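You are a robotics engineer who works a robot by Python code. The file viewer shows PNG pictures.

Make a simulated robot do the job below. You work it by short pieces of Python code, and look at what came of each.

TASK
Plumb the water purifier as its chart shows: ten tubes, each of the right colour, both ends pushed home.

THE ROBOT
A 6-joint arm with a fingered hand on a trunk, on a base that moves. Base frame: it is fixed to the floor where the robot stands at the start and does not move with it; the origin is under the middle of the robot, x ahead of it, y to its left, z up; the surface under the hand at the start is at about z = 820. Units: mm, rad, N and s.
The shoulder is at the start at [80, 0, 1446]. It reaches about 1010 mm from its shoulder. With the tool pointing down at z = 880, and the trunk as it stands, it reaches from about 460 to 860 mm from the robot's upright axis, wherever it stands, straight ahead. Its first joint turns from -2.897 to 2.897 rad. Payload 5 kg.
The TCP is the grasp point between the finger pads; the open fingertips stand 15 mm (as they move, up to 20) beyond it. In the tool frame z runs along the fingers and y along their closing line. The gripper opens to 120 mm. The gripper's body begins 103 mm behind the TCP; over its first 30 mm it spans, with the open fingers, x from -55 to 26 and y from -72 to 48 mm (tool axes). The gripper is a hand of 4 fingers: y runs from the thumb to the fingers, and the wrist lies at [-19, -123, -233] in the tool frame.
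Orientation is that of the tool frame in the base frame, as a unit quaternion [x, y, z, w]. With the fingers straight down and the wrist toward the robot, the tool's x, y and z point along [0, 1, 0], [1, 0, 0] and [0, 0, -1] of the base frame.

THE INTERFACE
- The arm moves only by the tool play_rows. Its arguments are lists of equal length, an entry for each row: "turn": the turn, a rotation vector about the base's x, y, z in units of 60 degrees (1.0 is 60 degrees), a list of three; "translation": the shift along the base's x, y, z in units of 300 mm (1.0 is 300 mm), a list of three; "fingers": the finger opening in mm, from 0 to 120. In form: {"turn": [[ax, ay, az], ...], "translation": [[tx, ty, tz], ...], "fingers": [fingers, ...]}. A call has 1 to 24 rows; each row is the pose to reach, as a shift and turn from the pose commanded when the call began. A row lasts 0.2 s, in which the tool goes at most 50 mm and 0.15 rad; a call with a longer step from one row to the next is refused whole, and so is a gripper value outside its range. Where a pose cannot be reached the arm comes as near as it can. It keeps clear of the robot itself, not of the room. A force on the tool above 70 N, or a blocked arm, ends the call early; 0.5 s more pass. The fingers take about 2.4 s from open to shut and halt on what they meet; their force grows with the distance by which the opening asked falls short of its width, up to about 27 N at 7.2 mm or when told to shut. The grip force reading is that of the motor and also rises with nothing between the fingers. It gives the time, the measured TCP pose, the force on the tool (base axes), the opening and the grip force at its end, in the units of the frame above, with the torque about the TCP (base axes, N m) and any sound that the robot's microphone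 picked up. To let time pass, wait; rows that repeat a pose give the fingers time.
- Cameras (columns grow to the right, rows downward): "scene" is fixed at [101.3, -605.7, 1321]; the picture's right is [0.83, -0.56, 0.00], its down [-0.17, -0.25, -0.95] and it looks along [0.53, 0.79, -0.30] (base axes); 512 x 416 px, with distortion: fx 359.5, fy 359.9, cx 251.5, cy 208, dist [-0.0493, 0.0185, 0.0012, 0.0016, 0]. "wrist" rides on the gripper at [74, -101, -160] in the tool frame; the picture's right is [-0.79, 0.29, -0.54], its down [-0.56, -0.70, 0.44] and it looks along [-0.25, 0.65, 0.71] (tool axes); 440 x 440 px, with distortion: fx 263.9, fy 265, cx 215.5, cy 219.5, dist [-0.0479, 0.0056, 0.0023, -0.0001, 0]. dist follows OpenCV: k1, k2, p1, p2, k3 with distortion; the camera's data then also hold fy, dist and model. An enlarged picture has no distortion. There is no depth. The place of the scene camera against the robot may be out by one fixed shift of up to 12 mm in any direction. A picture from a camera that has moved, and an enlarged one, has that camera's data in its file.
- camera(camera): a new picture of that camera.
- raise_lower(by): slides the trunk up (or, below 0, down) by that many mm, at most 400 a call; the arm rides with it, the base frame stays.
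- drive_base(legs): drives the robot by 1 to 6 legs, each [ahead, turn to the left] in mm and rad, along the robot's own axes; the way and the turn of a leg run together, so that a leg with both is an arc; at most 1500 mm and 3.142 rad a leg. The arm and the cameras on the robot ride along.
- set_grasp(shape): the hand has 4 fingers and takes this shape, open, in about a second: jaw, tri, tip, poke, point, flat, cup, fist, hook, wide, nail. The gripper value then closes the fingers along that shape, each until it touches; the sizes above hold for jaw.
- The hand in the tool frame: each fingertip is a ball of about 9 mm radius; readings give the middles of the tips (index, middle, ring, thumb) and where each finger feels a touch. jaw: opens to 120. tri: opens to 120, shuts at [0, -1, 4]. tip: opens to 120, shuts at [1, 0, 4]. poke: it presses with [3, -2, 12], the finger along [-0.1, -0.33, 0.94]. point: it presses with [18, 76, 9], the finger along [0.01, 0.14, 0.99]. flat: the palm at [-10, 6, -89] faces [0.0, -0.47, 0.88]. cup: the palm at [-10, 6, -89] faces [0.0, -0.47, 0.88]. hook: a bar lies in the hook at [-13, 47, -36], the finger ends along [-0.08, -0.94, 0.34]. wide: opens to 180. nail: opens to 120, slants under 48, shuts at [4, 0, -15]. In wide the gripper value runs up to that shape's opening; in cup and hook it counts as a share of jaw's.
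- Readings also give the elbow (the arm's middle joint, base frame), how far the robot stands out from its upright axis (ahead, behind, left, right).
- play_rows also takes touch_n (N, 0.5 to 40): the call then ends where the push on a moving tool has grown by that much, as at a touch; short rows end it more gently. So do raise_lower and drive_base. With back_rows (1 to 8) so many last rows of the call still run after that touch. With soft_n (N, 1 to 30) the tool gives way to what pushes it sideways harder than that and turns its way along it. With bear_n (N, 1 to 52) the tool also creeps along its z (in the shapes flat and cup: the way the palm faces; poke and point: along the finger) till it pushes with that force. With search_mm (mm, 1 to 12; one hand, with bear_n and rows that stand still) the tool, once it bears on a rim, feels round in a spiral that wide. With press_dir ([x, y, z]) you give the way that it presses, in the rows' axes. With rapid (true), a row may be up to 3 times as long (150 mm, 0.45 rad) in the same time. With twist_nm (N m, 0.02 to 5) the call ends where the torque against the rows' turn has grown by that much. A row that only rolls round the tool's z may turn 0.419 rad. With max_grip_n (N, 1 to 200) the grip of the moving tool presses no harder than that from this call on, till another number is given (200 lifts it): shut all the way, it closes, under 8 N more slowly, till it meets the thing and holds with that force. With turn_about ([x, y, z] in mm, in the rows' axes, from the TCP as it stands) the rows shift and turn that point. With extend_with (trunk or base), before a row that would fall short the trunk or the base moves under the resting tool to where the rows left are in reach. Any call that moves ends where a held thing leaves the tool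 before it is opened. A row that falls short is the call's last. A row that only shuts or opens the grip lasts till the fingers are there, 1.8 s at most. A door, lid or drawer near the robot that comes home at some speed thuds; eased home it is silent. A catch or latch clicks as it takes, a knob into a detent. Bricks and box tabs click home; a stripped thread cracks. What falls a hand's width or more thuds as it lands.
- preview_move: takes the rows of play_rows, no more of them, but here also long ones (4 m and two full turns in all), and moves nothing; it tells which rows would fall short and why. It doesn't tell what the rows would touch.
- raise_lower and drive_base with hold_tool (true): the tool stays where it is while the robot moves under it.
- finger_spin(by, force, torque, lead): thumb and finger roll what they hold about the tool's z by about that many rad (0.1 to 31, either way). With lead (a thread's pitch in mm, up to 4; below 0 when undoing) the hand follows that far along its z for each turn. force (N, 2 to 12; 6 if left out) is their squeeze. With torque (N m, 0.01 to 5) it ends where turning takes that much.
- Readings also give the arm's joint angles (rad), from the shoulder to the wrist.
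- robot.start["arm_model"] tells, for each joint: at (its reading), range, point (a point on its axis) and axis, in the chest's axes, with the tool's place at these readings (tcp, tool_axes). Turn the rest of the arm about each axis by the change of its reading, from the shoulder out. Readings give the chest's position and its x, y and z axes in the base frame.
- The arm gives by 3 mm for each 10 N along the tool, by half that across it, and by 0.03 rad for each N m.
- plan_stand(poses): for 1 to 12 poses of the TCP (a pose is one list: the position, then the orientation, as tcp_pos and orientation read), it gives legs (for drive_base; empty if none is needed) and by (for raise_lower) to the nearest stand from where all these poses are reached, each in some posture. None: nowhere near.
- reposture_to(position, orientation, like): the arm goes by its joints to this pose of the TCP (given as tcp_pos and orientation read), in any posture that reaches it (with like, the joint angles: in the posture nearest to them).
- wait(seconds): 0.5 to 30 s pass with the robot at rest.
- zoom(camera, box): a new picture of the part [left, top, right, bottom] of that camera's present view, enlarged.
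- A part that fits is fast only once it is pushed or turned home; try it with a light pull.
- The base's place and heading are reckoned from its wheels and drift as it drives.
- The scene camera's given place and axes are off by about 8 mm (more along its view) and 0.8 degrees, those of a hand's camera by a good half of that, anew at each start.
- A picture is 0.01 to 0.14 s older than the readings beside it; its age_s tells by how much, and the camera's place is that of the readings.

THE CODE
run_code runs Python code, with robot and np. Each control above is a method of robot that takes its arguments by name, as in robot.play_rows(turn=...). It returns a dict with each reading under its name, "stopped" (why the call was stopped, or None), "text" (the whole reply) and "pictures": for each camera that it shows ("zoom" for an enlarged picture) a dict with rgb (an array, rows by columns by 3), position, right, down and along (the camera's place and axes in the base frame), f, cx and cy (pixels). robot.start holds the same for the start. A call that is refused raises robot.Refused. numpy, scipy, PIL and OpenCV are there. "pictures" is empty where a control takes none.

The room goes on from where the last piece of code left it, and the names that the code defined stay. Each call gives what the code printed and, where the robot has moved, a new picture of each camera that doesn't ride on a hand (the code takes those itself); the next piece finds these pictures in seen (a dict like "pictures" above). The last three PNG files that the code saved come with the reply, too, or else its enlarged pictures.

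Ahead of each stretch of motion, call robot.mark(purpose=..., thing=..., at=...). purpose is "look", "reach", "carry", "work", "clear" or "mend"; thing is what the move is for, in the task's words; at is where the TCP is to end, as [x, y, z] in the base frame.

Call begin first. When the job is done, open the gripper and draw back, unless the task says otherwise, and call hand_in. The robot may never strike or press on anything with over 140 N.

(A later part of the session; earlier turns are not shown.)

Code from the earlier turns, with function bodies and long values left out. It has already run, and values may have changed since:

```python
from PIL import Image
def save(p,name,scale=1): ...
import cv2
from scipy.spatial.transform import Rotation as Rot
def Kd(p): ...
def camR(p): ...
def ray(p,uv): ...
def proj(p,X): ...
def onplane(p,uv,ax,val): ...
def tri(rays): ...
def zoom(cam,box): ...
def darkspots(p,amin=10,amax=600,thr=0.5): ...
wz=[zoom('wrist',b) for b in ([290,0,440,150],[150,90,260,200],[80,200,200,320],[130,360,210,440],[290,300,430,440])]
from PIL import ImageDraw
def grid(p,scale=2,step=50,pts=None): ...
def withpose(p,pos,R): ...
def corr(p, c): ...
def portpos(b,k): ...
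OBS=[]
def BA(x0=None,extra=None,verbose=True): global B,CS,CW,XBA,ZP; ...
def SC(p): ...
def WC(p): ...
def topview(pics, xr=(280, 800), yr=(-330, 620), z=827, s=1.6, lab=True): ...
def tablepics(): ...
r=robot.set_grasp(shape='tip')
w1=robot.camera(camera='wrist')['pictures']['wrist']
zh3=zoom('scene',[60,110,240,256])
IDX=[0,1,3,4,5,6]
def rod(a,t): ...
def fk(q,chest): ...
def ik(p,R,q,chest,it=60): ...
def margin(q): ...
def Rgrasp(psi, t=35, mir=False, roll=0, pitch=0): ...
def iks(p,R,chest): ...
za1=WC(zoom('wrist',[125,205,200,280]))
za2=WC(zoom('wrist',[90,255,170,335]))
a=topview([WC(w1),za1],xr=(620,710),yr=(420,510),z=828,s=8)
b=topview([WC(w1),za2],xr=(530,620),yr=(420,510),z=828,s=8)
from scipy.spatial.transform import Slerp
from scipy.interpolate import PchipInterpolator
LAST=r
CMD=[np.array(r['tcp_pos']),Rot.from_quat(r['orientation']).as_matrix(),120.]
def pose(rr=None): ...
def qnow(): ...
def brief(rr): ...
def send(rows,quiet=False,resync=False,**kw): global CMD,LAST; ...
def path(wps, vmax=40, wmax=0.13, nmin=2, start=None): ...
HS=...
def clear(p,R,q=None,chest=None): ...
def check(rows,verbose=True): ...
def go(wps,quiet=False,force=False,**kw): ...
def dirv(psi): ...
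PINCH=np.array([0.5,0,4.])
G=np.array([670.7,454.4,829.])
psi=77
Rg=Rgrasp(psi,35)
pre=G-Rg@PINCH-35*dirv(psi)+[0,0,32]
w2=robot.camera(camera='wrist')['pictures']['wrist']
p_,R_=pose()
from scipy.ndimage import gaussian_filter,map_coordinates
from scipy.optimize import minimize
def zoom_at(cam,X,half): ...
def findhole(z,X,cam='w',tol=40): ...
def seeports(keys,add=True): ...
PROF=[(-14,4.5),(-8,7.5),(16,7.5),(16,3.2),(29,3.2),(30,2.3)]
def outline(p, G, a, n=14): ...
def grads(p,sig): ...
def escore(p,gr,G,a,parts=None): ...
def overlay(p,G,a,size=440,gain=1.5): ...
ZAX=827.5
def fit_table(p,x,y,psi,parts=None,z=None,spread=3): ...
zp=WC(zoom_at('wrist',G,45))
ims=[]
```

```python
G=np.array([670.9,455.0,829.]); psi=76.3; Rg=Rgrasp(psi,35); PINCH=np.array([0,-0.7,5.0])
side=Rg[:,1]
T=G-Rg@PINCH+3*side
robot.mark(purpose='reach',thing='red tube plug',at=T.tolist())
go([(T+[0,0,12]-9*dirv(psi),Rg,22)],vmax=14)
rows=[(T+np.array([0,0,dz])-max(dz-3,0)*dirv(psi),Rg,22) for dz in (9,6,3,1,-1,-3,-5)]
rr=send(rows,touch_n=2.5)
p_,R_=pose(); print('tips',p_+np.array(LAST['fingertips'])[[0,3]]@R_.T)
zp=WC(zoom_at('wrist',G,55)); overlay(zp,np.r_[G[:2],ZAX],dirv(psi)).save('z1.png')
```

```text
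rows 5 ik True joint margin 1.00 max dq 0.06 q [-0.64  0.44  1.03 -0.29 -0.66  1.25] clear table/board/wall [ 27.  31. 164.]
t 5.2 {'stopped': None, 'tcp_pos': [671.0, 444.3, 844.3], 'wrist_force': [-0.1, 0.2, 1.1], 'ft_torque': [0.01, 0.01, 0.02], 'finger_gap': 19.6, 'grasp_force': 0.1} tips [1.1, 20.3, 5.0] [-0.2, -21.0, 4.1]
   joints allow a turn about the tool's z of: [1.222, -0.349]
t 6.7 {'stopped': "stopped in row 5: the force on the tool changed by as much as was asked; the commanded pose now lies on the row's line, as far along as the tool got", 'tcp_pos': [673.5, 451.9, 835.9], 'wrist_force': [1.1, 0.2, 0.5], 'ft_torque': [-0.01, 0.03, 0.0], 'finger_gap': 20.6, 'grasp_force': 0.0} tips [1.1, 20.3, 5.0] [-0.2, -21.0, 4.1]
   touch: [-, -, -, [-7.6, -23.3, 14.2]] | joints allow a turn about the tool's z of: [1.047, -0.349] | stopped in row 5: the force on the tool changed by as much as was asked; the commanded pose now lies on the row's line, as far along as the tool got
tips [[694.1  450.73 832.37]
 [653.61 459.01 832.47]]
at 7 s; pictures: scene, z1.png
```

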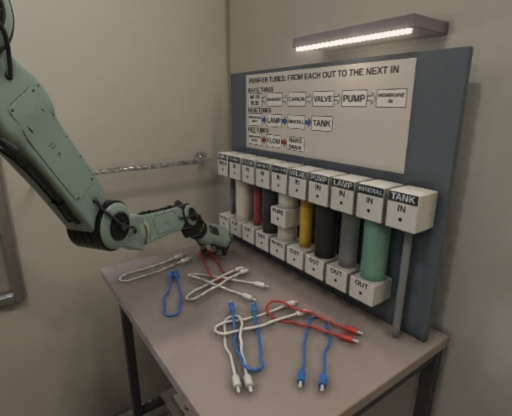

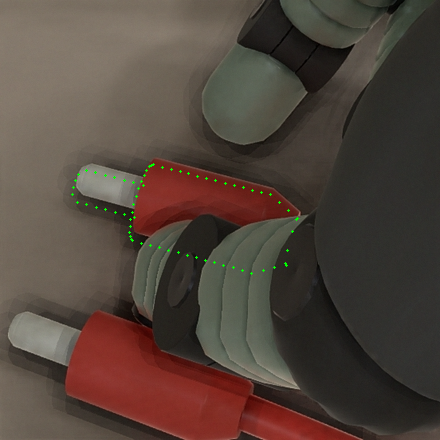

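```python
T2=CMD[0]-1.5*side+[0,0,0.3]
rr=send([(T2,Rg,14),(T2,Rg,0),(T2,Rg,0)])
p_,R_=pose(); print('tips',p_+np.array(LAST['fingertips'])[[0,3]]@R_.T)
zp=WC(zoom_at('wrist',G,45)); a=overlay(zp,np.r_[G[:2],ZAX],dirv(psi)); 
zs_=SC(zoom_at('scene',G,43)); b=overlay(zs_,np.r_[G[:2],ZAX],dirv(psi))
Image.fromarray(np.hstack([np.array(a),np.array(b)])).save('z1.png')
```

```text
t 8.1 {'stopped': None, 'tcp_pos': [671.7, 452.5, 839.9], 'wrist_force': [-0.8, -0.5, 5.3], 'ft_torque': [0.03, -0.01, 0.02], 'finger_gap': 12.7, 'grasp_force': 4.8} tips [3.4, 7.9, 3.0] [1.9, -8.5, 1.0]
   mean force: [1.09, 1.31, 7.26] | touch: [[-1.6, 2.5, 6.6], -, -, [-1.0, -2.8, 6.1]] | joints allow a turn about the tool's z of: [1.047, -0.349]
tips [[680.45 454.98 839.45]
 [663.96 456.6  840.16]]
at 8 s; pictures: scene, z1.png
```

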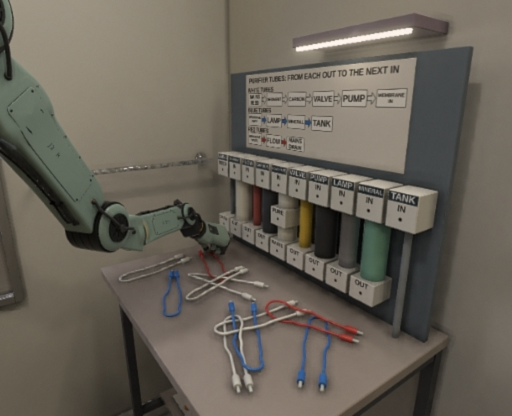

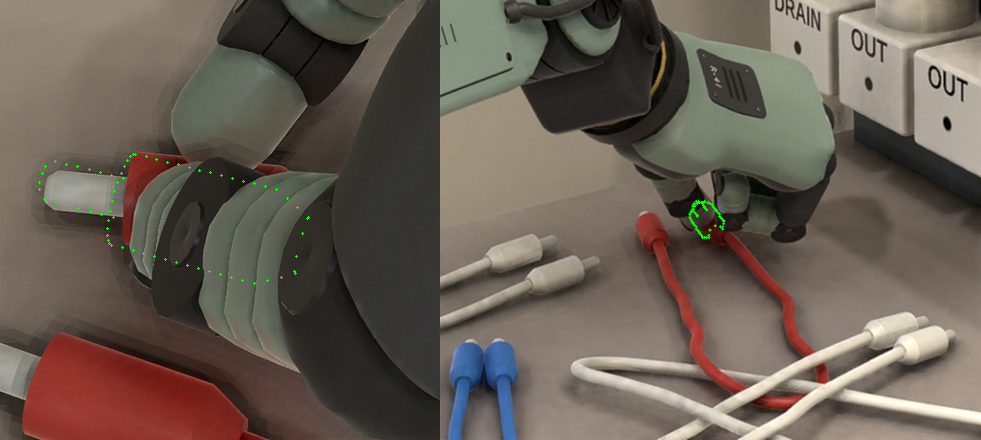

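```python
def tipsw():
    p_,R_=pose(); return p_+np.array(LAST['fingertips'])[[0,3]]@R_.T
robot.mark(purpose='mend',thing='red tube plug',at=T2.tolist())
rr=send([(T2,Rg,25),(T2,Rg,25)]); print(tipsw())
zp=WC(zoom_at('wrist',G,45)); v,sc=fit_table(zp,*G[:2],psi,parts=[1,2,3,4]); print(v,sc)
overlay(zp,np.r_[v[:2],ZAX],dirv(v[2])).save('z1.png')
```

```text
t 10.7 {'stopped': None, 'tcp_pos': [671.2, 452.4, 839.9], 'wrist_force': [0.0, -0.1, 0.3], 'ft_torque': [0.01, -0.01, 0.01], 'finger_gap': 25.0, 'grasp_force': 0.0} tips [1.7, 21.2, 4.9] [0.3, -21.9, 3.5]
   mean force: [-0.12, -0.03, 1.06] | joints allow a turn about the tool's z of: [1.047, -0.349]
[[692.8  451.42 836.92]
 [650.48 459.84 837.17]]
[673.28 455.83  77.07] 0.7397258246541051
at 11 s; pictures: scene, z1.png
```

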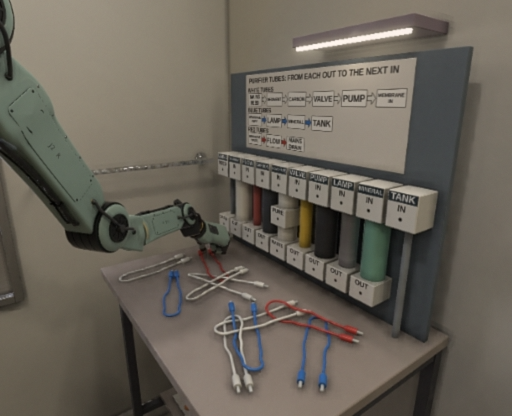

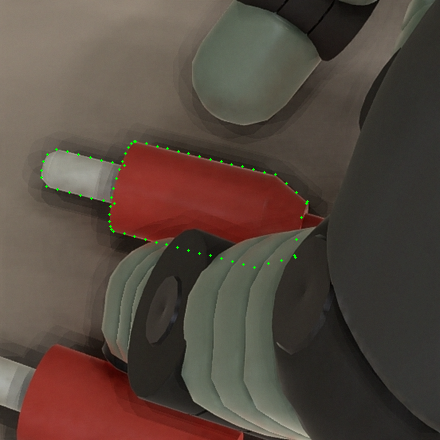

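```python
print(LAST['chest position'],LAST['trunk travel left (down, up)'])
CMD[0],CMD[1]=pose()
T3=CMD[0]+np.array([1.6,0.2,-3.0])
rr=send([(T3,Rg,25)]*8,bear_n=3,press_dir=[0,0,-1]); print(tipsw()); print(rr['text'])
```

```text
[0.3, 0.0, 1446.6] [-725.0, 115.0]
t 12.9 {'stopped': None, 'tcp_pos': [672.0, 452.2, 837.0], 'wrist_force': [-0.3, 0.4, 3.9], 'ft_torque': [0.02, 0.03, 0.01], 'finger_gap': 24.6, 'grasp_force': 0.1} tips [1.7, 21.2, 4.9] [0.3, -21.9, 3.5]
   mean force: [-0.44, -0.36, 2.54] | touch: [-, -, -, [-6.7, -24.9, 14.7]] | joints allow a turn about the tool's z of: [1.047, -0.349]
[[693.58 451.21 833.89]
 [651.26 459.62 834.37]]
time: 12.9
tcp_pos: [672.0, 452.2, 837.0]
orientation: [0.751, 0.588, 0.235, -0.186]
wrist_force: [-0.3, 0.4, 3.9]
mean force: [-0.44, -0.36, 2.54]
ft_torque: [0.02, 0.03, 0.01]
finger_gap: 24.6
grasp_force: 0.1
shape: tip
fingertips: [[1.7, 21.2, 4.9], [-11.5, -3.5, -56.1], [-32.9, -7.9, -66.4], [0.3, -21.9, 3.5]]
touch: [-, -, -, [-6.7, -24.9, 14.7]]
joint angles: [-0.656, 0.48, 0.0, 0.949, -0.325, -0.614, 1.293]
elbow: [256.3, 131.9, 1103.9]
joints allow a turn about the tool's z of: [1.047, -0.349]
trunk travel left (down, up): [-725.0, 115.0]
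robot x, y, heading: [-0.5, 0.0, -0.003]
stands out: [723.0, 296.0, 476.0, 338.0]
chest position: [0.7, -0.5, 1445.4]
chest axes: [[1.0, 0.0, 0.0004], [0.0, 1.0, 0.0002], [-0.0004, -0.0002, 1.0]]
at 13 s; pictures: scene
```

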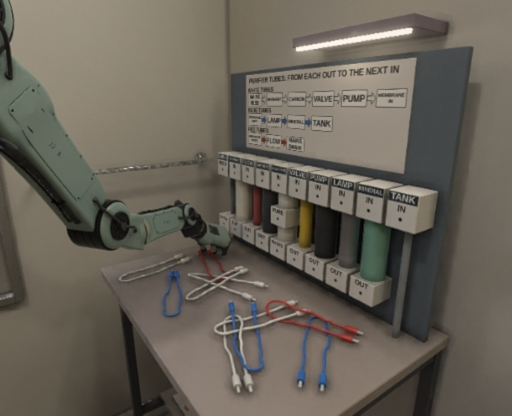

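```python
Rg2=Rgrasp(77,35,False,6)
th=tipsw()[1]; p_,R_=pose()
T4=th-Rg2@np.array(LAST['fingertips'][3])+np.array([1.0,0,-0.3])
rows=path([(T4,Rg2,25)],nmin=3); rows+= [rows[-1]]*4
rr=send(rows,bear_n=3,press_dir=[0,0,-1]); print(tipsw())
robot.mark(purpose='reach',thing='red tube plug',at=T4.tolist())
rr=send([(CMD[0],CMD[1],0)]*4,bear_n=3,press_dir=[0,0,-1],max_grip_n=5); print(tipsw())
zp=WC(zoom_at('wrist',G,45)); a=overlay(zp,np.r_[v[:2],ZAX],dirv(v[2])); 
zs_=SC(zoom_at('scene',G,43)); b=Image.fromarray(np.clip(zs_['rgb']*1.5,0,255).astype('uint8')).resize((541,440))
Image.fromarray(np.hstack([np.array(a),np.array(b)])).save('z1.png')
```

```text
t 14.8 {'stopped': None, 'tcp_pos': [674.1, 452.7, 836.7], 'wrist_force': [0.3, -0.3, 4.3], 'ft_torque': [0.0, -0.09, 0.03], 'finger_gap': 25.6, 'grasp_force': 0.0} tips [1.7, 21.2, 4.9] [-0.3, -22.2, 3.7]
   mean force: [0.76, -0.14, 4.82] | touch: [[-6.8, 22.2, 13.3], -, -, -] | joints allow a turn about the tool's z of: [0.873, -0.349]
[[695.32 452.17 831.61]
 [652.67 459.5  835.67]]
t 16.9 {'stopped': None, 'tcp_pos': [673.1, 454.3, 835.9], 'wrist_force': [-0.1, 0.7, 2.0], 'ft_torque': [0.0, 0.01, -0.02], 'finger_gap': 9.0, 'grasp_force': 5.1} tips [1.4, 13.6, 5.2] [-0.2, -14.7, 3.3]
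   mean force: [0.19, 0.21, 2.45] | touch: [[0.5, 7.4, 7.1], -, -, [-1.3, -7.5, 5.7]] | joints allow a turn about the tool's z of: [0.873, -0.349]
[[686.86 455.38 831.04]
 [658.95 459.3  834.61]]
at 17 s; pictures: scene, z1.png
```

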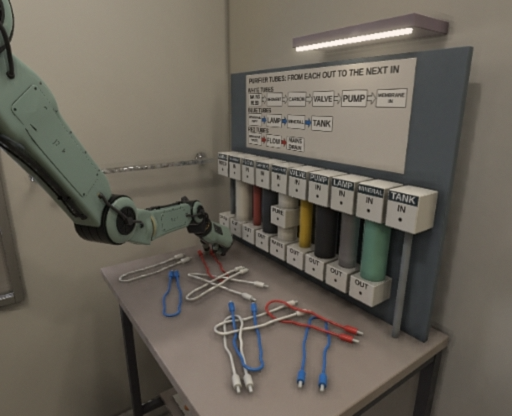

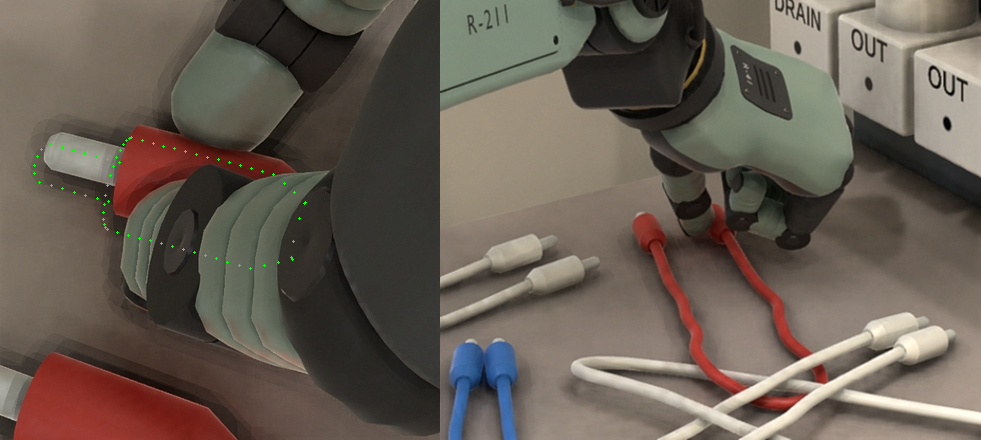

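```python
robot.mark(purpose='carry',thing='red tube plug',at=(portpos(B,'L2')-[45,0,0]).tolist())
p0=CMD[0].copy(); R0_=CMD[1]
rr=send([(p0+[0,0,dz],R0_,0) for dz in (4,10,16)],max_grip_n=5)
rr=send([(p0+[0,0,dz],R0_,0) for dz in (20,24,27)],max_grip_n=10)
zp=WC(zoom_at('wrist',pose()[0],45)); a=Image.fromarray(np.clip(zp['rgb']*1.5,0,255).astype('uint8'))
zs_=SC(zoom_at('scene',pose()[0],43)); b=Image.fromarray(np.clip(zs_['rgb']*1.5,0,255).astype('uint8')).resize((541,440))
Image.fromarray(np.hstack([np.array(a),np.array(b)])).save('z1.png')
```

```text
t 18.2 {'stopped': 'stopped in row 3: the held thing left the tool; the commanded pose is now the measured one', 'tcp_pos': [673.4, 453.4, 849.5], 'wrist_force': [0.0, 0.3, -0.4], 'ft_torque': [-0.03, 0.0, 0.01], 'finger_gap': 0.0, 'grasp_force': 2.4} tips [3.0, 9.1, 5.4] [-0.1, -9.4, 3.9]
   joints allow a turn about the tool's z of: [0.873, -0.349] | stopped in row 3: the held thing left the tool; the commanded pose is now the measured one
t 19.5 {'stopped': None, 'tcp_pos': [673.5, 453.0, 864.0], 'wrist_force': [-0.1, 0.0, -0.8], 'ft_torque': [-0.01, 0.0, -0.01], 'finger_gap': 0.0, 'grasp_force': 9.9} tips [3.0, 6.6, 5.5] [-0.2, -7.0, 4.1]
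   joints allow a turn about the tool's z of: [1.047, -0.524]
at 22 s; pictures: scene, z1.png
```

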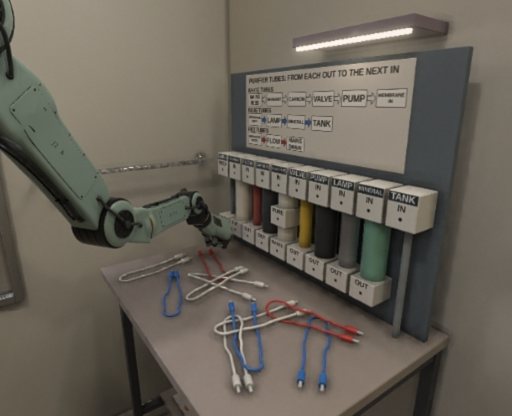

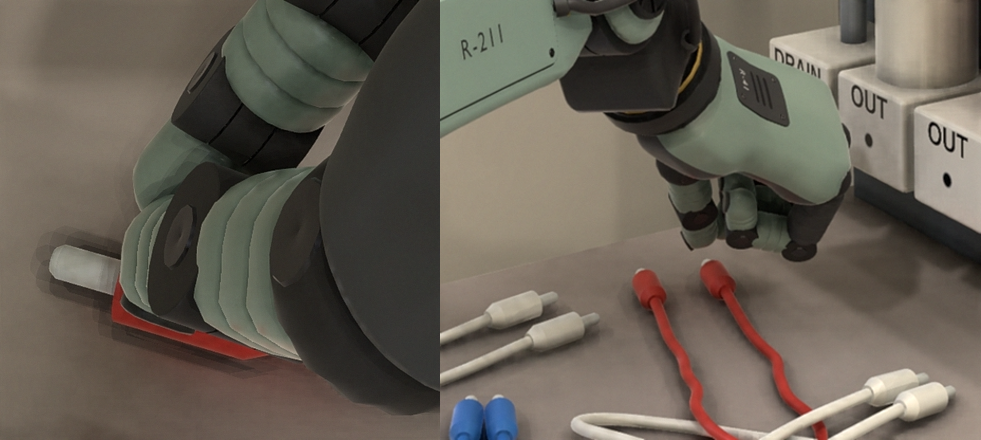

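```python
LOG=[]
def shot(X=None,hw=45,hs=43,name='z1.png',extra=None):
    X=pose()[0] if X is None else X
    zw=zoom_at('wrist',X,hw); zs_=zoom_at('scene',X,hs); LOG.append((dict(LAST),zw,zs_))
    a=np.clip(zw['rgb']*1.5,0,255).astype('uint8'); b=np.array(Image.fromarray(np.clip(zs_['rgb']*1.5,0,255).astype('uint8')).resize((541,440)))
    Image.fromarray(np.hstack([a,b])).save(name); return zw,zs_
Ga=np.array([636.,463.,ZAX]); zp=WC(zoom_at('wrist',Ga,50)); v,sc=fit_table(zp,636,463,72); print(v,sc)
Ga=np.r_[v[:2],ZAX]; psi=v[2]; Rn=Rgrasp(psi,28)
robot.mark(purpose='mend',thing='red tube plug',at=(Ga+[0,0,0]).tolist())
go([(Ga+[0,0,36]-12*dirv(psi),Rn,0)],vmax=25)
LAST=robot.set_grasp(shape='nail'); brief(LAST); print(LAST['fingertips'])
rr=send([(CMD[0],CMD[1],26)]); print(LAST['fingertips'])
shot(hw=70);
```

```text
[636.23 464.94  73.89] 0.8458855490913711
rows 4 ik True joint margin 1.03 max dq 0.10 q [-0.74  0.42  1.17 -0.42 -0.91  1.33] clear table/board/wall [ 44.  33. 128.]
t 25.9 {'stopped': None, 'tcp_pos': [633.0, 452.8, 863.4], 'wrist_force': [-0.5, 0.1, -0.3], 'ft_torque': [0.01, -0.01, -0.01], 'finger_gap': 0.0, 'grasp_force': 9.5} tips [3.4, 4.8, 5.4] [-1.9, -8.0, 5.1]
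   joints allow a turn about the tool's z of: [1.222, -0.698]
t 27.1 {'stopped': None, 'tcp_pos': [633.1, 452.9, 863.2], 'wrist_force': [0.3, 0.0, 0.5], 'ft_torque': [-0.04, -0.02, 0.02], 'finger_gap': 110.3, 'grasp_force': 0.0} tips [0.0, 63.7, 4.8] [0.0, -66.7, 2.3]
[[0.0, 63.7, 4.8], [-11.5, -4.7, -56.7], [-33.3, -8.9, -65.9], [0.0, -66.7, 2.3]]
t 30.0 {'stopped': None, 'tcp_pos': [633.1, 452.9, 863.2], 'wrist_force': [-1.1, 0.5, 0.4], 'ft_torque': [0.02, 0.0, -0.02], 'finger_gap': 26.2, 'grasp_force': 0.1} tips [4.2, 22.6, -15.4] [2.6, -24.3, -15.6]
   mean force: [0.12, 0.1, 0.12] | joints allow a turn about the tool's z of: [1.222, -0.698]
[[4.2, 22.6, -15.4], [-11.6, -3.5, -56.2], [-33.0, -9.3, -65.0], [2.6, -24.3, -15.6]]
at 30 s; pictures: scene, z1.png
```

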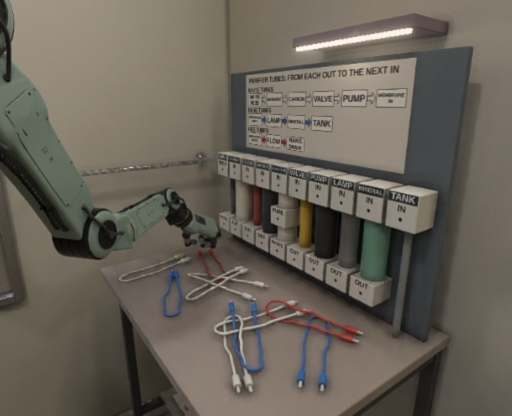

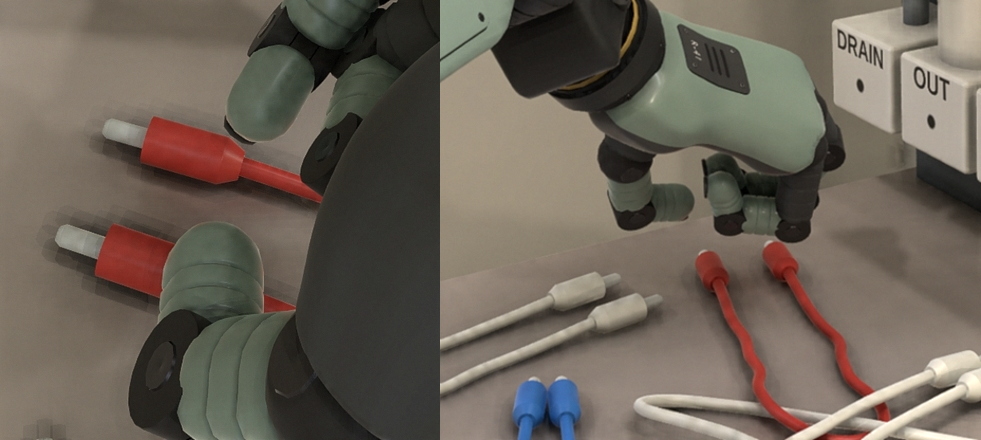

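```python
zs_=SC(LOG[-1][2]); zw=WC(LOG[-1][1]); p_,R_=pose()
def tool_on_x(p,uv,x):
    o,v=ray(p,uv); o=R_.T@(o-p_); v=R_.T@v; return o+v*(x-o[0])/v[0]
k=416/440
for n,uv,x in (('ringDIP',(290,228),-42),('ringPIP',(355,228),-44),('thumbIP',(196,216),-8),('thumbtip',(236,203),2.6)):
    print(n,tool_on_x(zs_,(uv[0]*k,uv[1]*k),x))
print('thumb IP from wrist',tool_on_x(zw,(160,367),14), 'index nail',tool_on_x(zw,(232,134),8),'index ball',tool_on_x(zw,(256,112),4.2), 'thumb ball',tool_on_x(zw,(213,268),2.6))
z=zoom_at('scene',p_+R_@[0,0,-20],22) 
tp=p_+np.array(LAST['fingertips'])@R_.T
grid(z,2,0,proj(SC(z),tp)).save('z1.png')
z=zoom_at('wrist',p_+R_@[4,0,-15],55); im=grid(z,2,0,proj(WC(z),tp[[0,3]])); Image.fromarray(np.clip(np.array(im)*1.8,0,255).astype('uint8')).save('z2.png')
```

```text
ringDIP [-42.    -0.94 -41.28]
ringPIP [-44.    34.41 -36.96]
thumbIP [ -8.   -44.86 -20.14]
thumbtip [  2.6  -20.89 -14.52]
thumb IP from wrist [ 14.   -48.67 -26.4 ] index nail [ 8.   17.13 -8.51] index ball [ 4.2  26.57 -9.43] thumb ball [  2.6  -17.94 -10.68]
at 30 s; pictures: z1.png, z2.png
```

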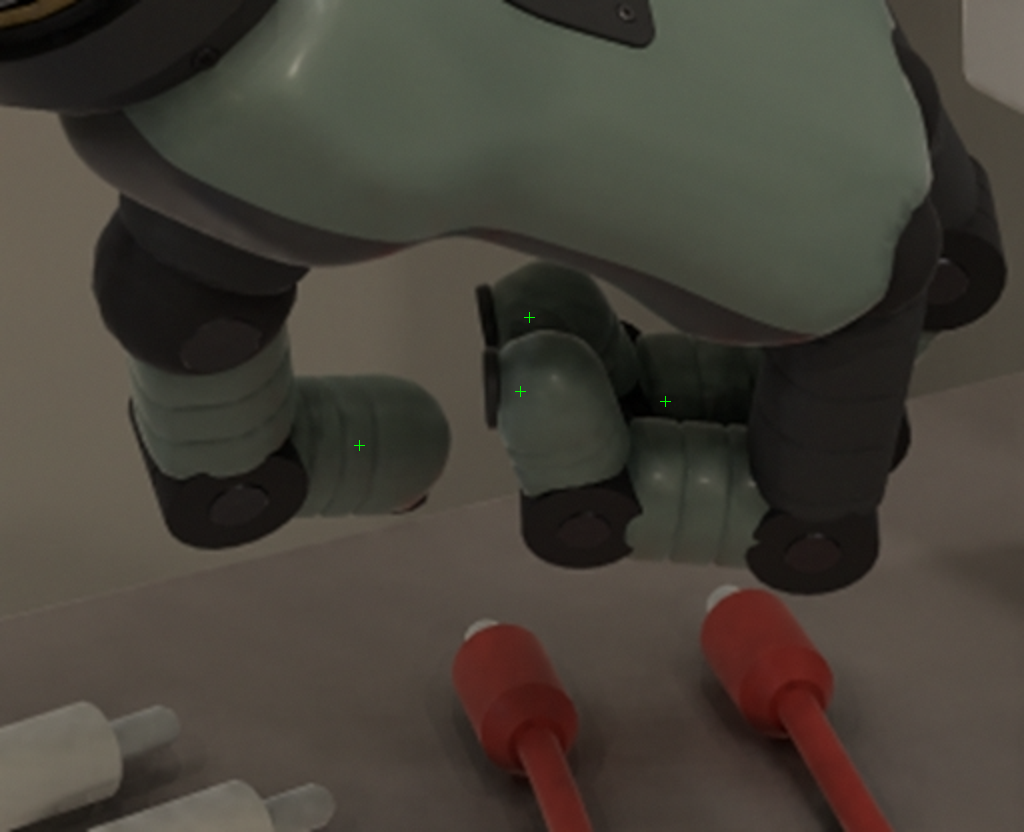

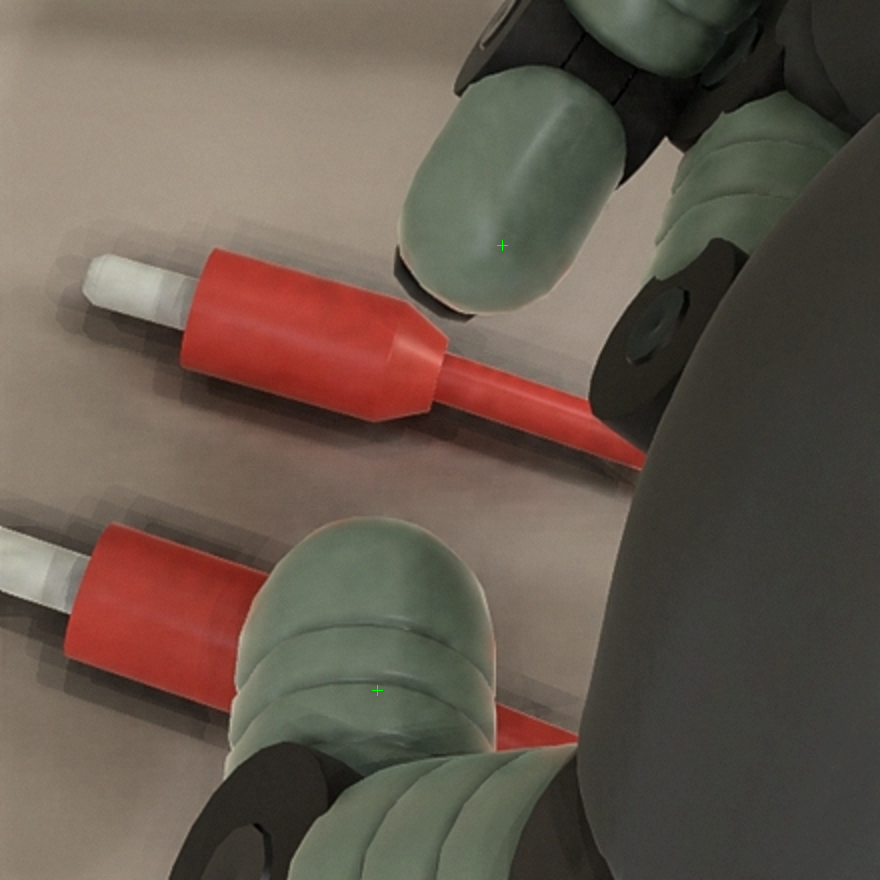

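```python
wc=robot.camera(camera='wrist')['pictures']['wrist']
z=zoom_at('scene',wc['position'],45)
a=grid(z,1,0,proj(SC(z),wc['position'])); b=grid(zh3,1,0,proj(SC(zh3),w1['position']))
im=Image.fromarray(np.clip(np.hstack([np.array(a),np.array(b)])*1.4,0,255).astype('uint8')); im.resize((im.width*3//2,im.height*3//2),Image.BICUBIC).save('z1.png')
```

```text
at 30 s; pictures: z1.png
```

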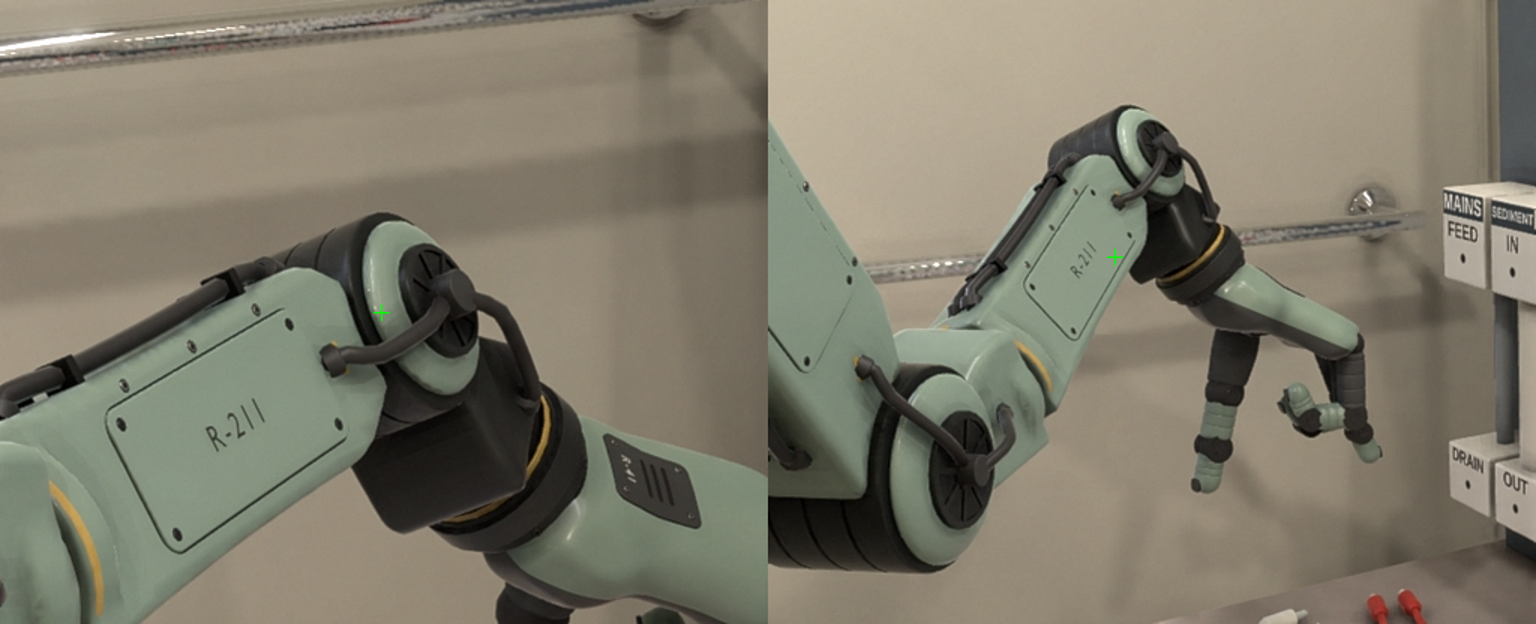

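```python
def snd(rows,**kw):
    rr=send(rows,**kw); LOG.append((dict(rr),None,None)); return rr
Rn=Rgrasp(psi,25); PN=np.array([3.4,1.5,-15.5])
T=Ga+[0,0,5.5]-Rn@PN-1.5*Rn[:,1]
robot.mark(purpose='reach',thing='red tube plug',at=T.tolist())
go([(T+[0,0,12],Rn,26),(T+[0,0,2],Rn,26)],vmax=16)
rr=snd([(T,Rn,26)]*8,bear_n=3,press_dir=[0,0,-1]); print(tipsw())
shot(Ga,hw=55,hs=30);
```

```text
rows 5 ik True joint margin 0.88 max dq 0.08 q [-0.77  0.51  0.91 -0.51 -0.81  1.44] clear table/board/wall [  7.  68. 103.]
t 31.5 {'stopped': None, 'tcp_pos': [636.2, 469.6, 824.1], 'wrist_force': [-0.4, -1.4, 5.7], 'ft_torque': [-0.08, -0.16, -0.02], 'finger_gap': 26.9, 'grasp_force': 0.0} tips [4.2, 22.6, -15.4] [2.7, -23.5, -16.4]
   touch: [[-2.4, 40.3, -12.4], -, -, -] | joints allow a turn about the tool's z of: [0.698, -0.524]
t 33.6 {'stopped': None, 'tcp_pos': [636.0, 469.8, 824.7], 'wrist_force': [0.5, 0.5, 3.1], 'ft_torque': [-0.07, -0.11, 0.04], 'finger_gap': 26.4, 'grasp_force': 0.0} tips [3.4, 24.4, -15.3] [2.7, -23.5, -16.4]
   mean force: [-0.05, -0.13, 4.31] | touch: [[-1.9, 41.0, -14.2], -, -, -] | joints allow a turn about the tool's z of: [0.698, -0.524]
[[658.41 459.84 840.18]
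 [612.03 471.86 840.5 ]]
at 34 s; pictures: scene, z1.png
```

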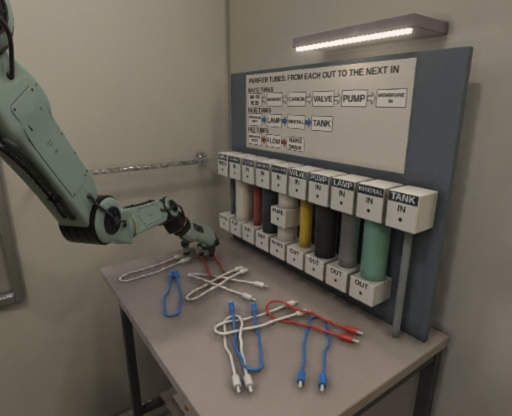

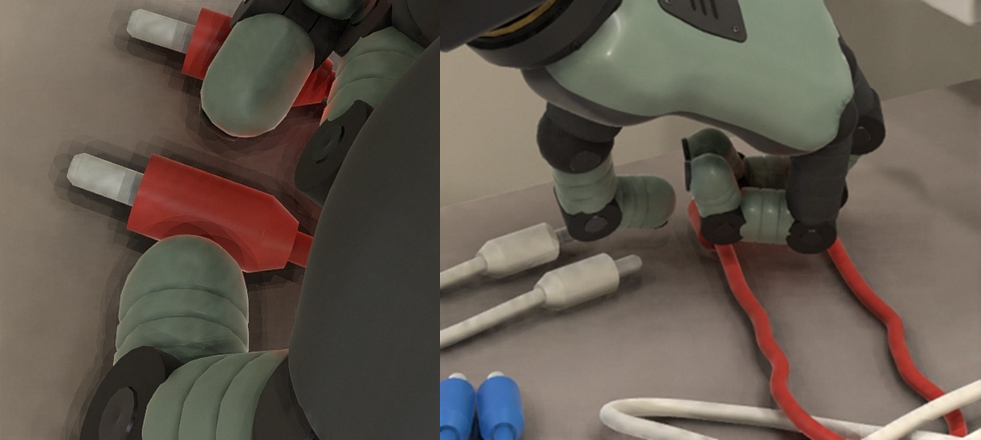

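```python
robot.mark(purpose='mend',thing='red tube plug',at=(Ga+[0,0,0]).tolist())
p0=CMD[0].copy(); TIPMAP={26:np.array([[4.2,22.6,-15.4],[2.6,-24.3,-15.6]])}
for f,dz,dy in ((42,14,-6),(54,22,-10),(66,27,-14)):
    rr=snd([(p0+[0,0,dz]+dy*Rn[:,1],Rn,f)]*2,quiet=True); TIPMAP[f]=np.array(rr['fingertips'])[[0,3]]; print(f,rr['finger_gap'],TIPMAP[f].tolist(),tipsw()[:,2],rr['wrist_force'])
shot(Ga,hw=80,hs=35);
```

```text
42 41.7 [[2.9, 30.0, -16.0], [2.3, -31.2, -15.5]] [852.65 852.13] [-1.0, 0.4, 0.9]
54 53.1 [[2.1, 35.8, -9.6], [1.2, -37.1, -11.3]] [853.69 855.07] [0.2, -0.6, 0.0]
66 65.5 [[-0.2, 41.4, 0.5], [0.3, -42.4, -0.7]] [848.34 849.88] [-0.4, -0.2, -0.2]
at 36 s; pictures: scene, z1.png
```

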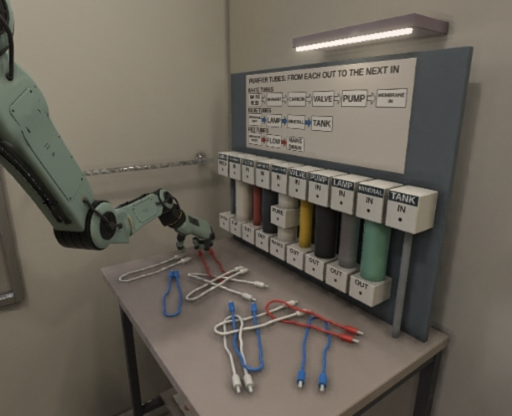

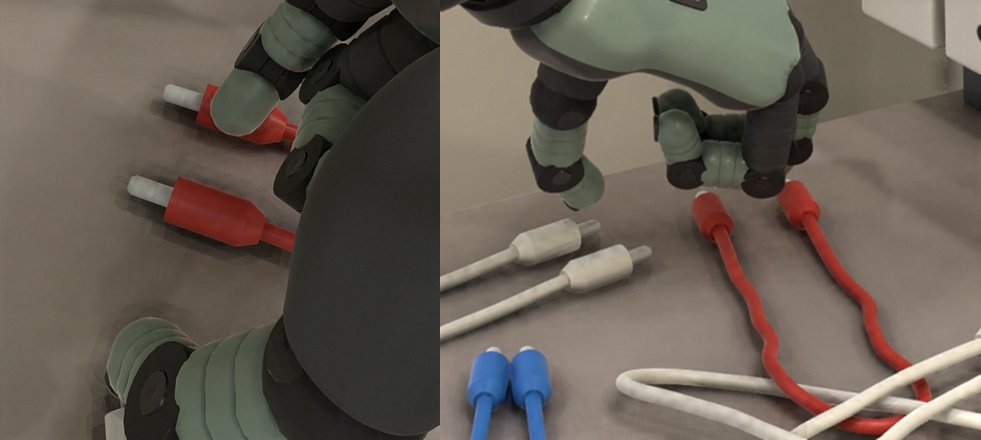

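```python
TIPMAP[48]=np.array([[2.6,33.0,-15.5],[2.0,-34.2,-15.3]]); TIPMAP[72]=np.array([[0,44.3,4.5],[0.3,-45.4,3.0]]); TIPMAP[0]=np.array([[4.5,10,-15],[3,-11,-15.5]]); TIPMAP[120]=np.array([[0,68,5],[0,-70,2.5]])
def tipsat(f):
    ks=sorted(TIPMAP); A=np.array([TIPMAP[k] for k in ks]); return np.array([[np.interp(f,ks,A[:,i,j]) for j in range(3)] for i in range(2)])
a_=dirv(psi); lat=np.array([a_[1],-a_[0],0])
def at_index(l,h,f,R,ax=-2): return (Ga+ax*a_+l*lat+[0,0,h-ZAX]-R@tipsat(f)[0],R,f)
Rr=Rgrasp(psi,25,False,10)
rows=path([at_index(21,846,66,Rr),at_index(20,836,66,Rr)],vmax=12)
rows+=path([at_index(44,835,66,Rr)],vmax=10,start=rows[-1])
check(rows); rr=snd(rows); print(tipsw())
shot(Ga,hw=80,hs=35);
```

```text
rows 10 ik True joint margin 0.95 max dq 0.09 q [-0.7   0.54  0.98 -0.25 -0.96  1.25] clear table/board/wall [ 23.  56. 102.]
t 38.4 {'stopped': None, 'tcp_pos': [637.4, 460.4, 841.9], 'wrist_force': [0.8, 0.3, 0.3], 'ft_torque': [-0.01, -0.01, -0.02], 'finger_gap': 65.9, 'grasp_force': 0.0} tips [-0.4, 40.4, -0.2] [-0.3, -42.1, -0.8]
   joints allow a turn about the tool's z of: [0.698, -1.571]
[[675.38 448.7  834.64]
 [597.62 471.54 850.08]]
at 38 s; pictures: scene, z1.png
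```

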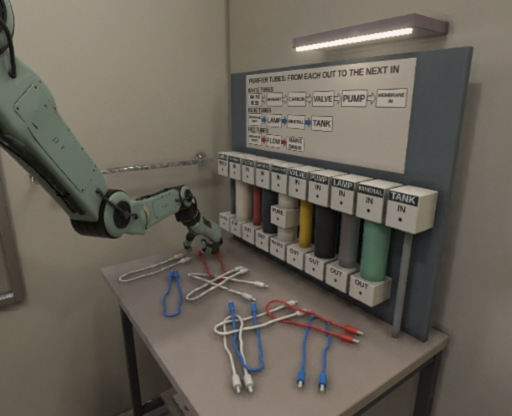

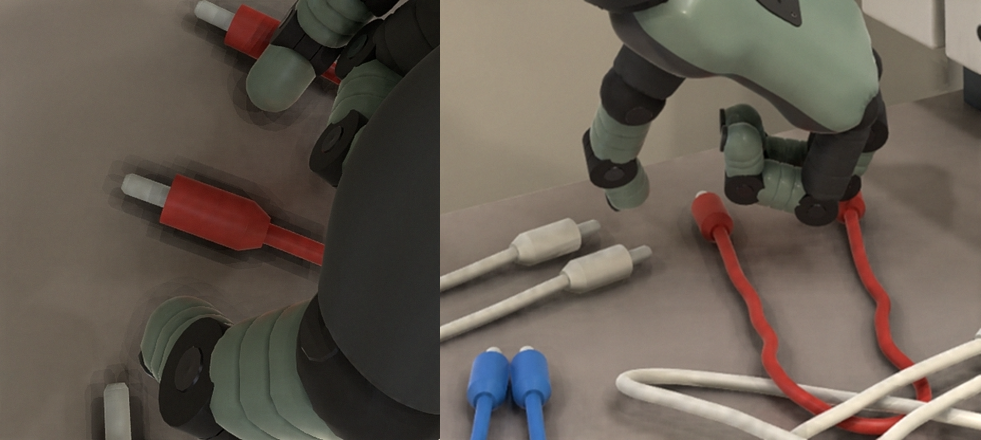

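```python
T=Ga+[0,0,5.5]-Rn@PN-2*a_
robot.mark(purpose='reach',thing='red tube plug',at=T.tolist())
rows=path([(T+[0,0,17],Rgrasp(psi,25,False,3),40),(T+[0,0,8],Rn,24),(T+[0,0,1],Rn,24)],vmax=8)
rr=snd(rows,quiet=True)
rr=snd([(T,Rn,24)]*8,bear_n=3,press_dir=[0,0,-1]); print(tipsw())
shot(Ga,hw=55,hs=30);
```

```text
t 42.0 {'stopped': None, 'tcp_pos': [633.9, 465.4, 815.0], 'wrist_force': [0.7, 0.5, 2.5], 'ft_torque': [0.0, 0.03, 0.01], 'finger_gap': 25.2, 'grasp_force': 0.0} tips [3.5, 20.8, -15.1] [3.4, -22.0, -17.8]
   mean force: [0.33, 0.27, 2.63] | touch: [[-1.5, 17.7, -6.1], -, -, [-3.0, -20.8, -7.1]] | joints allow a turn about the tool's z of: [0.698, -0.524]
[[653.12 456.48 829.96]
 [611.75 467.41 832.82]]
at 42 s; pictures: scene, z1.png
```

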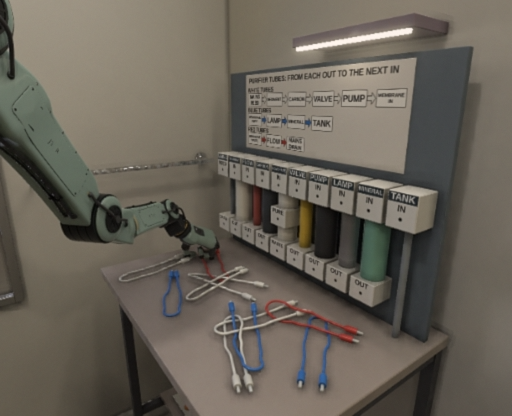

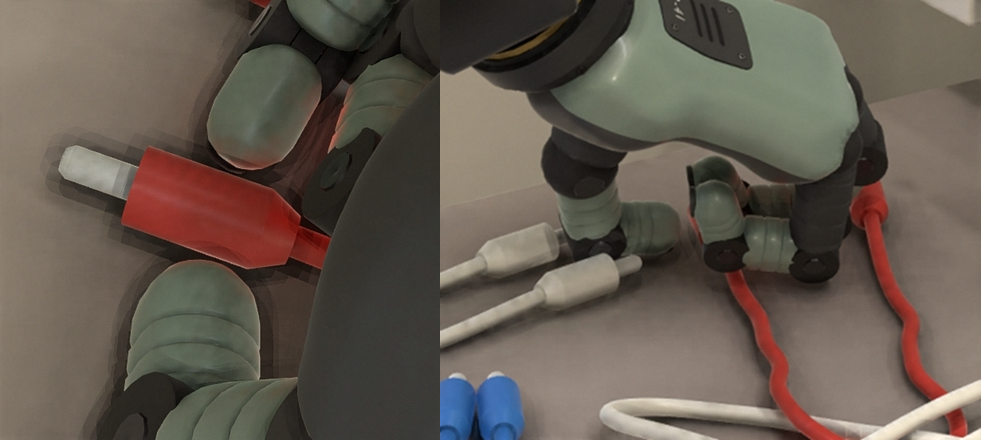

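```python
rr=snd([(CMD[0],CMD[1],0)]*4,bear_n=3,press_dir=[0,0,-1],max_grip_n=5); print(tipsw())
zw,zs_=shot(Ga,hw=45,hs=30)
def fit_free(p,G,a,parts=(0,1,2,3,4),sp=(2,2,2,0.1,0.1),w=0.004):
    g1=grads(p,3.0); g2=grads(p,1.6); rng=np.random.default_rng(0)
    e1=np.cross([0,0,1],a); e1/=np.linalg.norm(e1); e2=np.cross(a,e1); sp=np.array(sp,float)
    def un(v): b=a+v[3]*sp[3]*e1+v[4]*sp[4]*e2; return G+v[0]*sp[0]*a+v[1]*sp[1]*e1+v[2]*sp[2]*e2,b/np.linalg.norm(b)
    f=lambda v,gr:-escore(p,gr,*un(v),parts)+w*v@v
    c=np.vstack([np.zeros(5),rng.normal(size=(400,5))]); c=c[np.argsort([f(v,g1) for v in c])[:4]]; best=None
    for v in c:
        for gr in (g1,g2): o=minimize(f,v,args=(gr,),method='Nelder-Mead',options=dict(initial_simplex=v+np.vstack([np.zeros(5),0.4*np.eye(5)]),xatol=.02,fatol=1e-4)); v=o.x
        if best is None or o.fun<best.fun: best=o
    return (*un(best.x),-best.fun)
print(fit_table(WC(zw),*Ga[:2],psi,parts=[1,2,3,4]))
```

```text
t 43.3 {'stopped': None, 'tcp_pos': [632.8, 466.2, 812.9], 'wrist_force': [0.3, 0.2, 1.9], 'ft_torque': [-0.02, 0.01, 0.03], 'finger_gap': 11.3, 'grasp_force': 4.6} tips [4.9, 12.3, -15.0] [2.5, -18.1, -16.3]
   mean force: [-0.18, 0.09, 2.8] | touch: [[3.3, 7.8, -13.8], -, -, [0.8, -10.8, -11.4]] | joints allow a turn about the tool's z of: [0.698, -0.524]
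[[644.27 460.96 828.43]
 [614.34 466.94 828.97]]
(array([632.81, 465.29,  75.67]), np.float64(0.7268106383626978))
at 43 s; pictures: scene, z1.png
```

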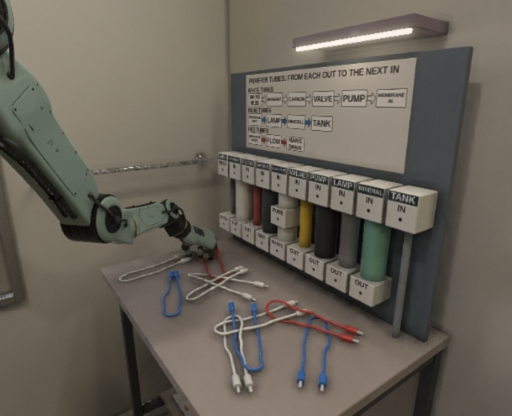

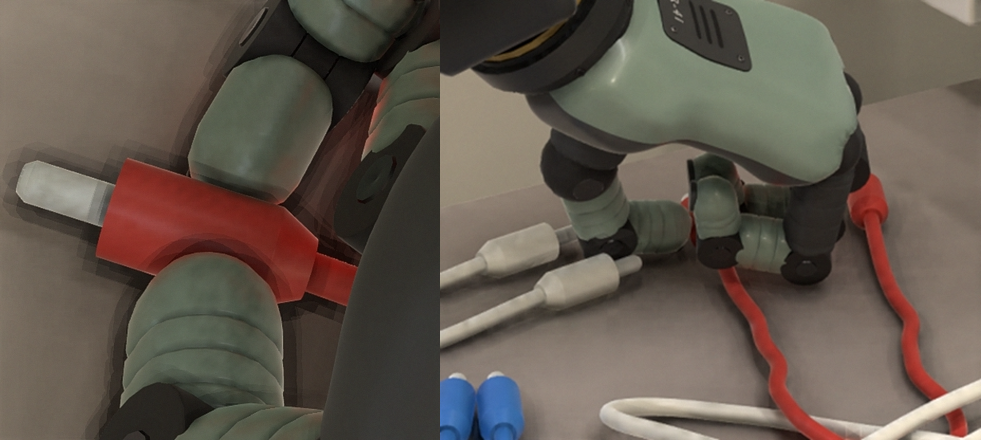

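```python
robot.mark(purpose='carry',thing='red tube plug',at=(portpos(B,'L2')-[45,0,0]).tolist())
p0=CMD[0].copy(); R0_=CMD[1]
rr=snd([(p0+[0,0,dz],R0_,0) for dz in (6,14,22,30)],max_grip_n=5); print(tipsw())
zw,zs_=shot(tipsw().mean(0),hw=45,hs=30)
```

```text
t 44.6 {'stopped': None, 'tcp_pos': [632.4, 465.5, 842.2], 'wrist_force': [0.8, 0.4, -0.2], 'ft_torque': [0.01, -0.03, 0.02], 'finger_gap': 9.0, 'grasp_force': 2.7} tips [4.6, 11.8, -14.1] [2.5, -18.1, -16.3]
   touch: [[4.3, 5.2, -13.8], -, -, [2.9, -10.0, -14.7]] | joints allow a turn about the tool's z of: [0.873, -0.698]
[[643.41 460.5  856.8 ]
 [613.94 466.24 858.27]]
at 45 s; pictures: scene, z1.png
```

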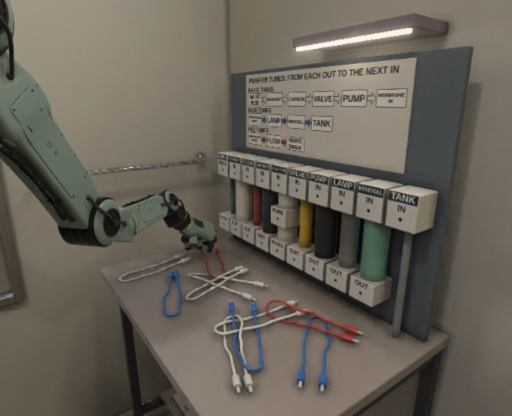

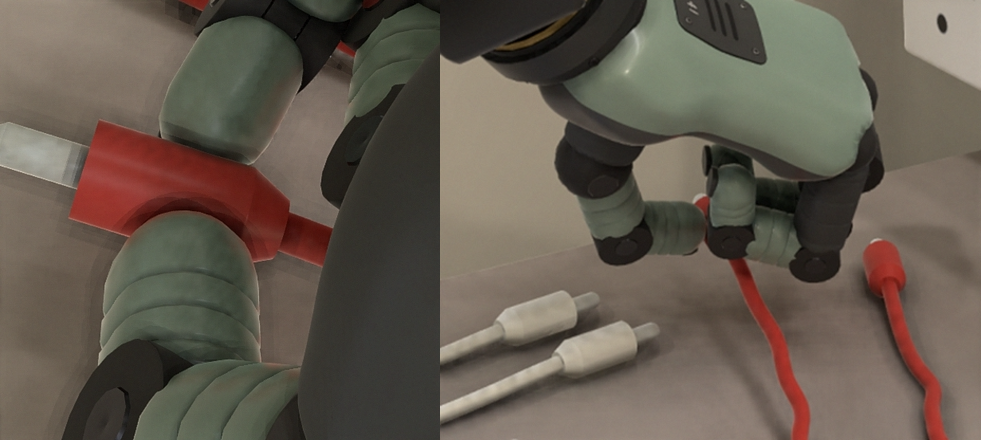

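```python
p_,R_=pose(); Gh=p_+R_@np.array([6,-1.5,-13.]); 
zw=WC(zoom_at('wrist',Gh+8*a_,42)); ims=[]
for t0 in (25,10,0,-10):
    a0=R_@np.array([np.cos(np.radians(t0)),0,np.sin(np.radians(t0))])
    Gf,af,sc=fit_free(zw,Gh,a0,parts=(0,1,2,3,4,5),sp=(3,2,3,0.1,0.15),w=0.002)
    at=R_.T@af; print(t0,'G tool',R_.T@(Gf-p_),'t %.1f yaw %.1f'%(np.degrees(np.arctan2(at[2],at[0])),np.degrees(np.arcsin(at[1]))),'score %.3f'%sc)
    ims.append(np.array(overlay(zw,Gf,af)))
zs_=SC(zoom_at('scene',Gh,20)); b=np.array(overlay(zs_,Gf,af))
Image.fromarray(np.hstack([ims[0],ims[2],b])).save('z1.png')
```

```text
25 G tool [  6.68   0.18 -10.45] t 23.0 yaw -3.7 score 0.642
10 G tool [  6.71   0.14 -10.51] t 23.0 yaw -3.7 score 0.637
0 G tool [  6.7    0.15 -10.48] t 22.8 yaw -3.8 score 0.626
-10 G tool [  1.15   0.71 -11.96] t -16.8 yaw -10.4 score 0.304
at 45 s; pictures: z1.png
```

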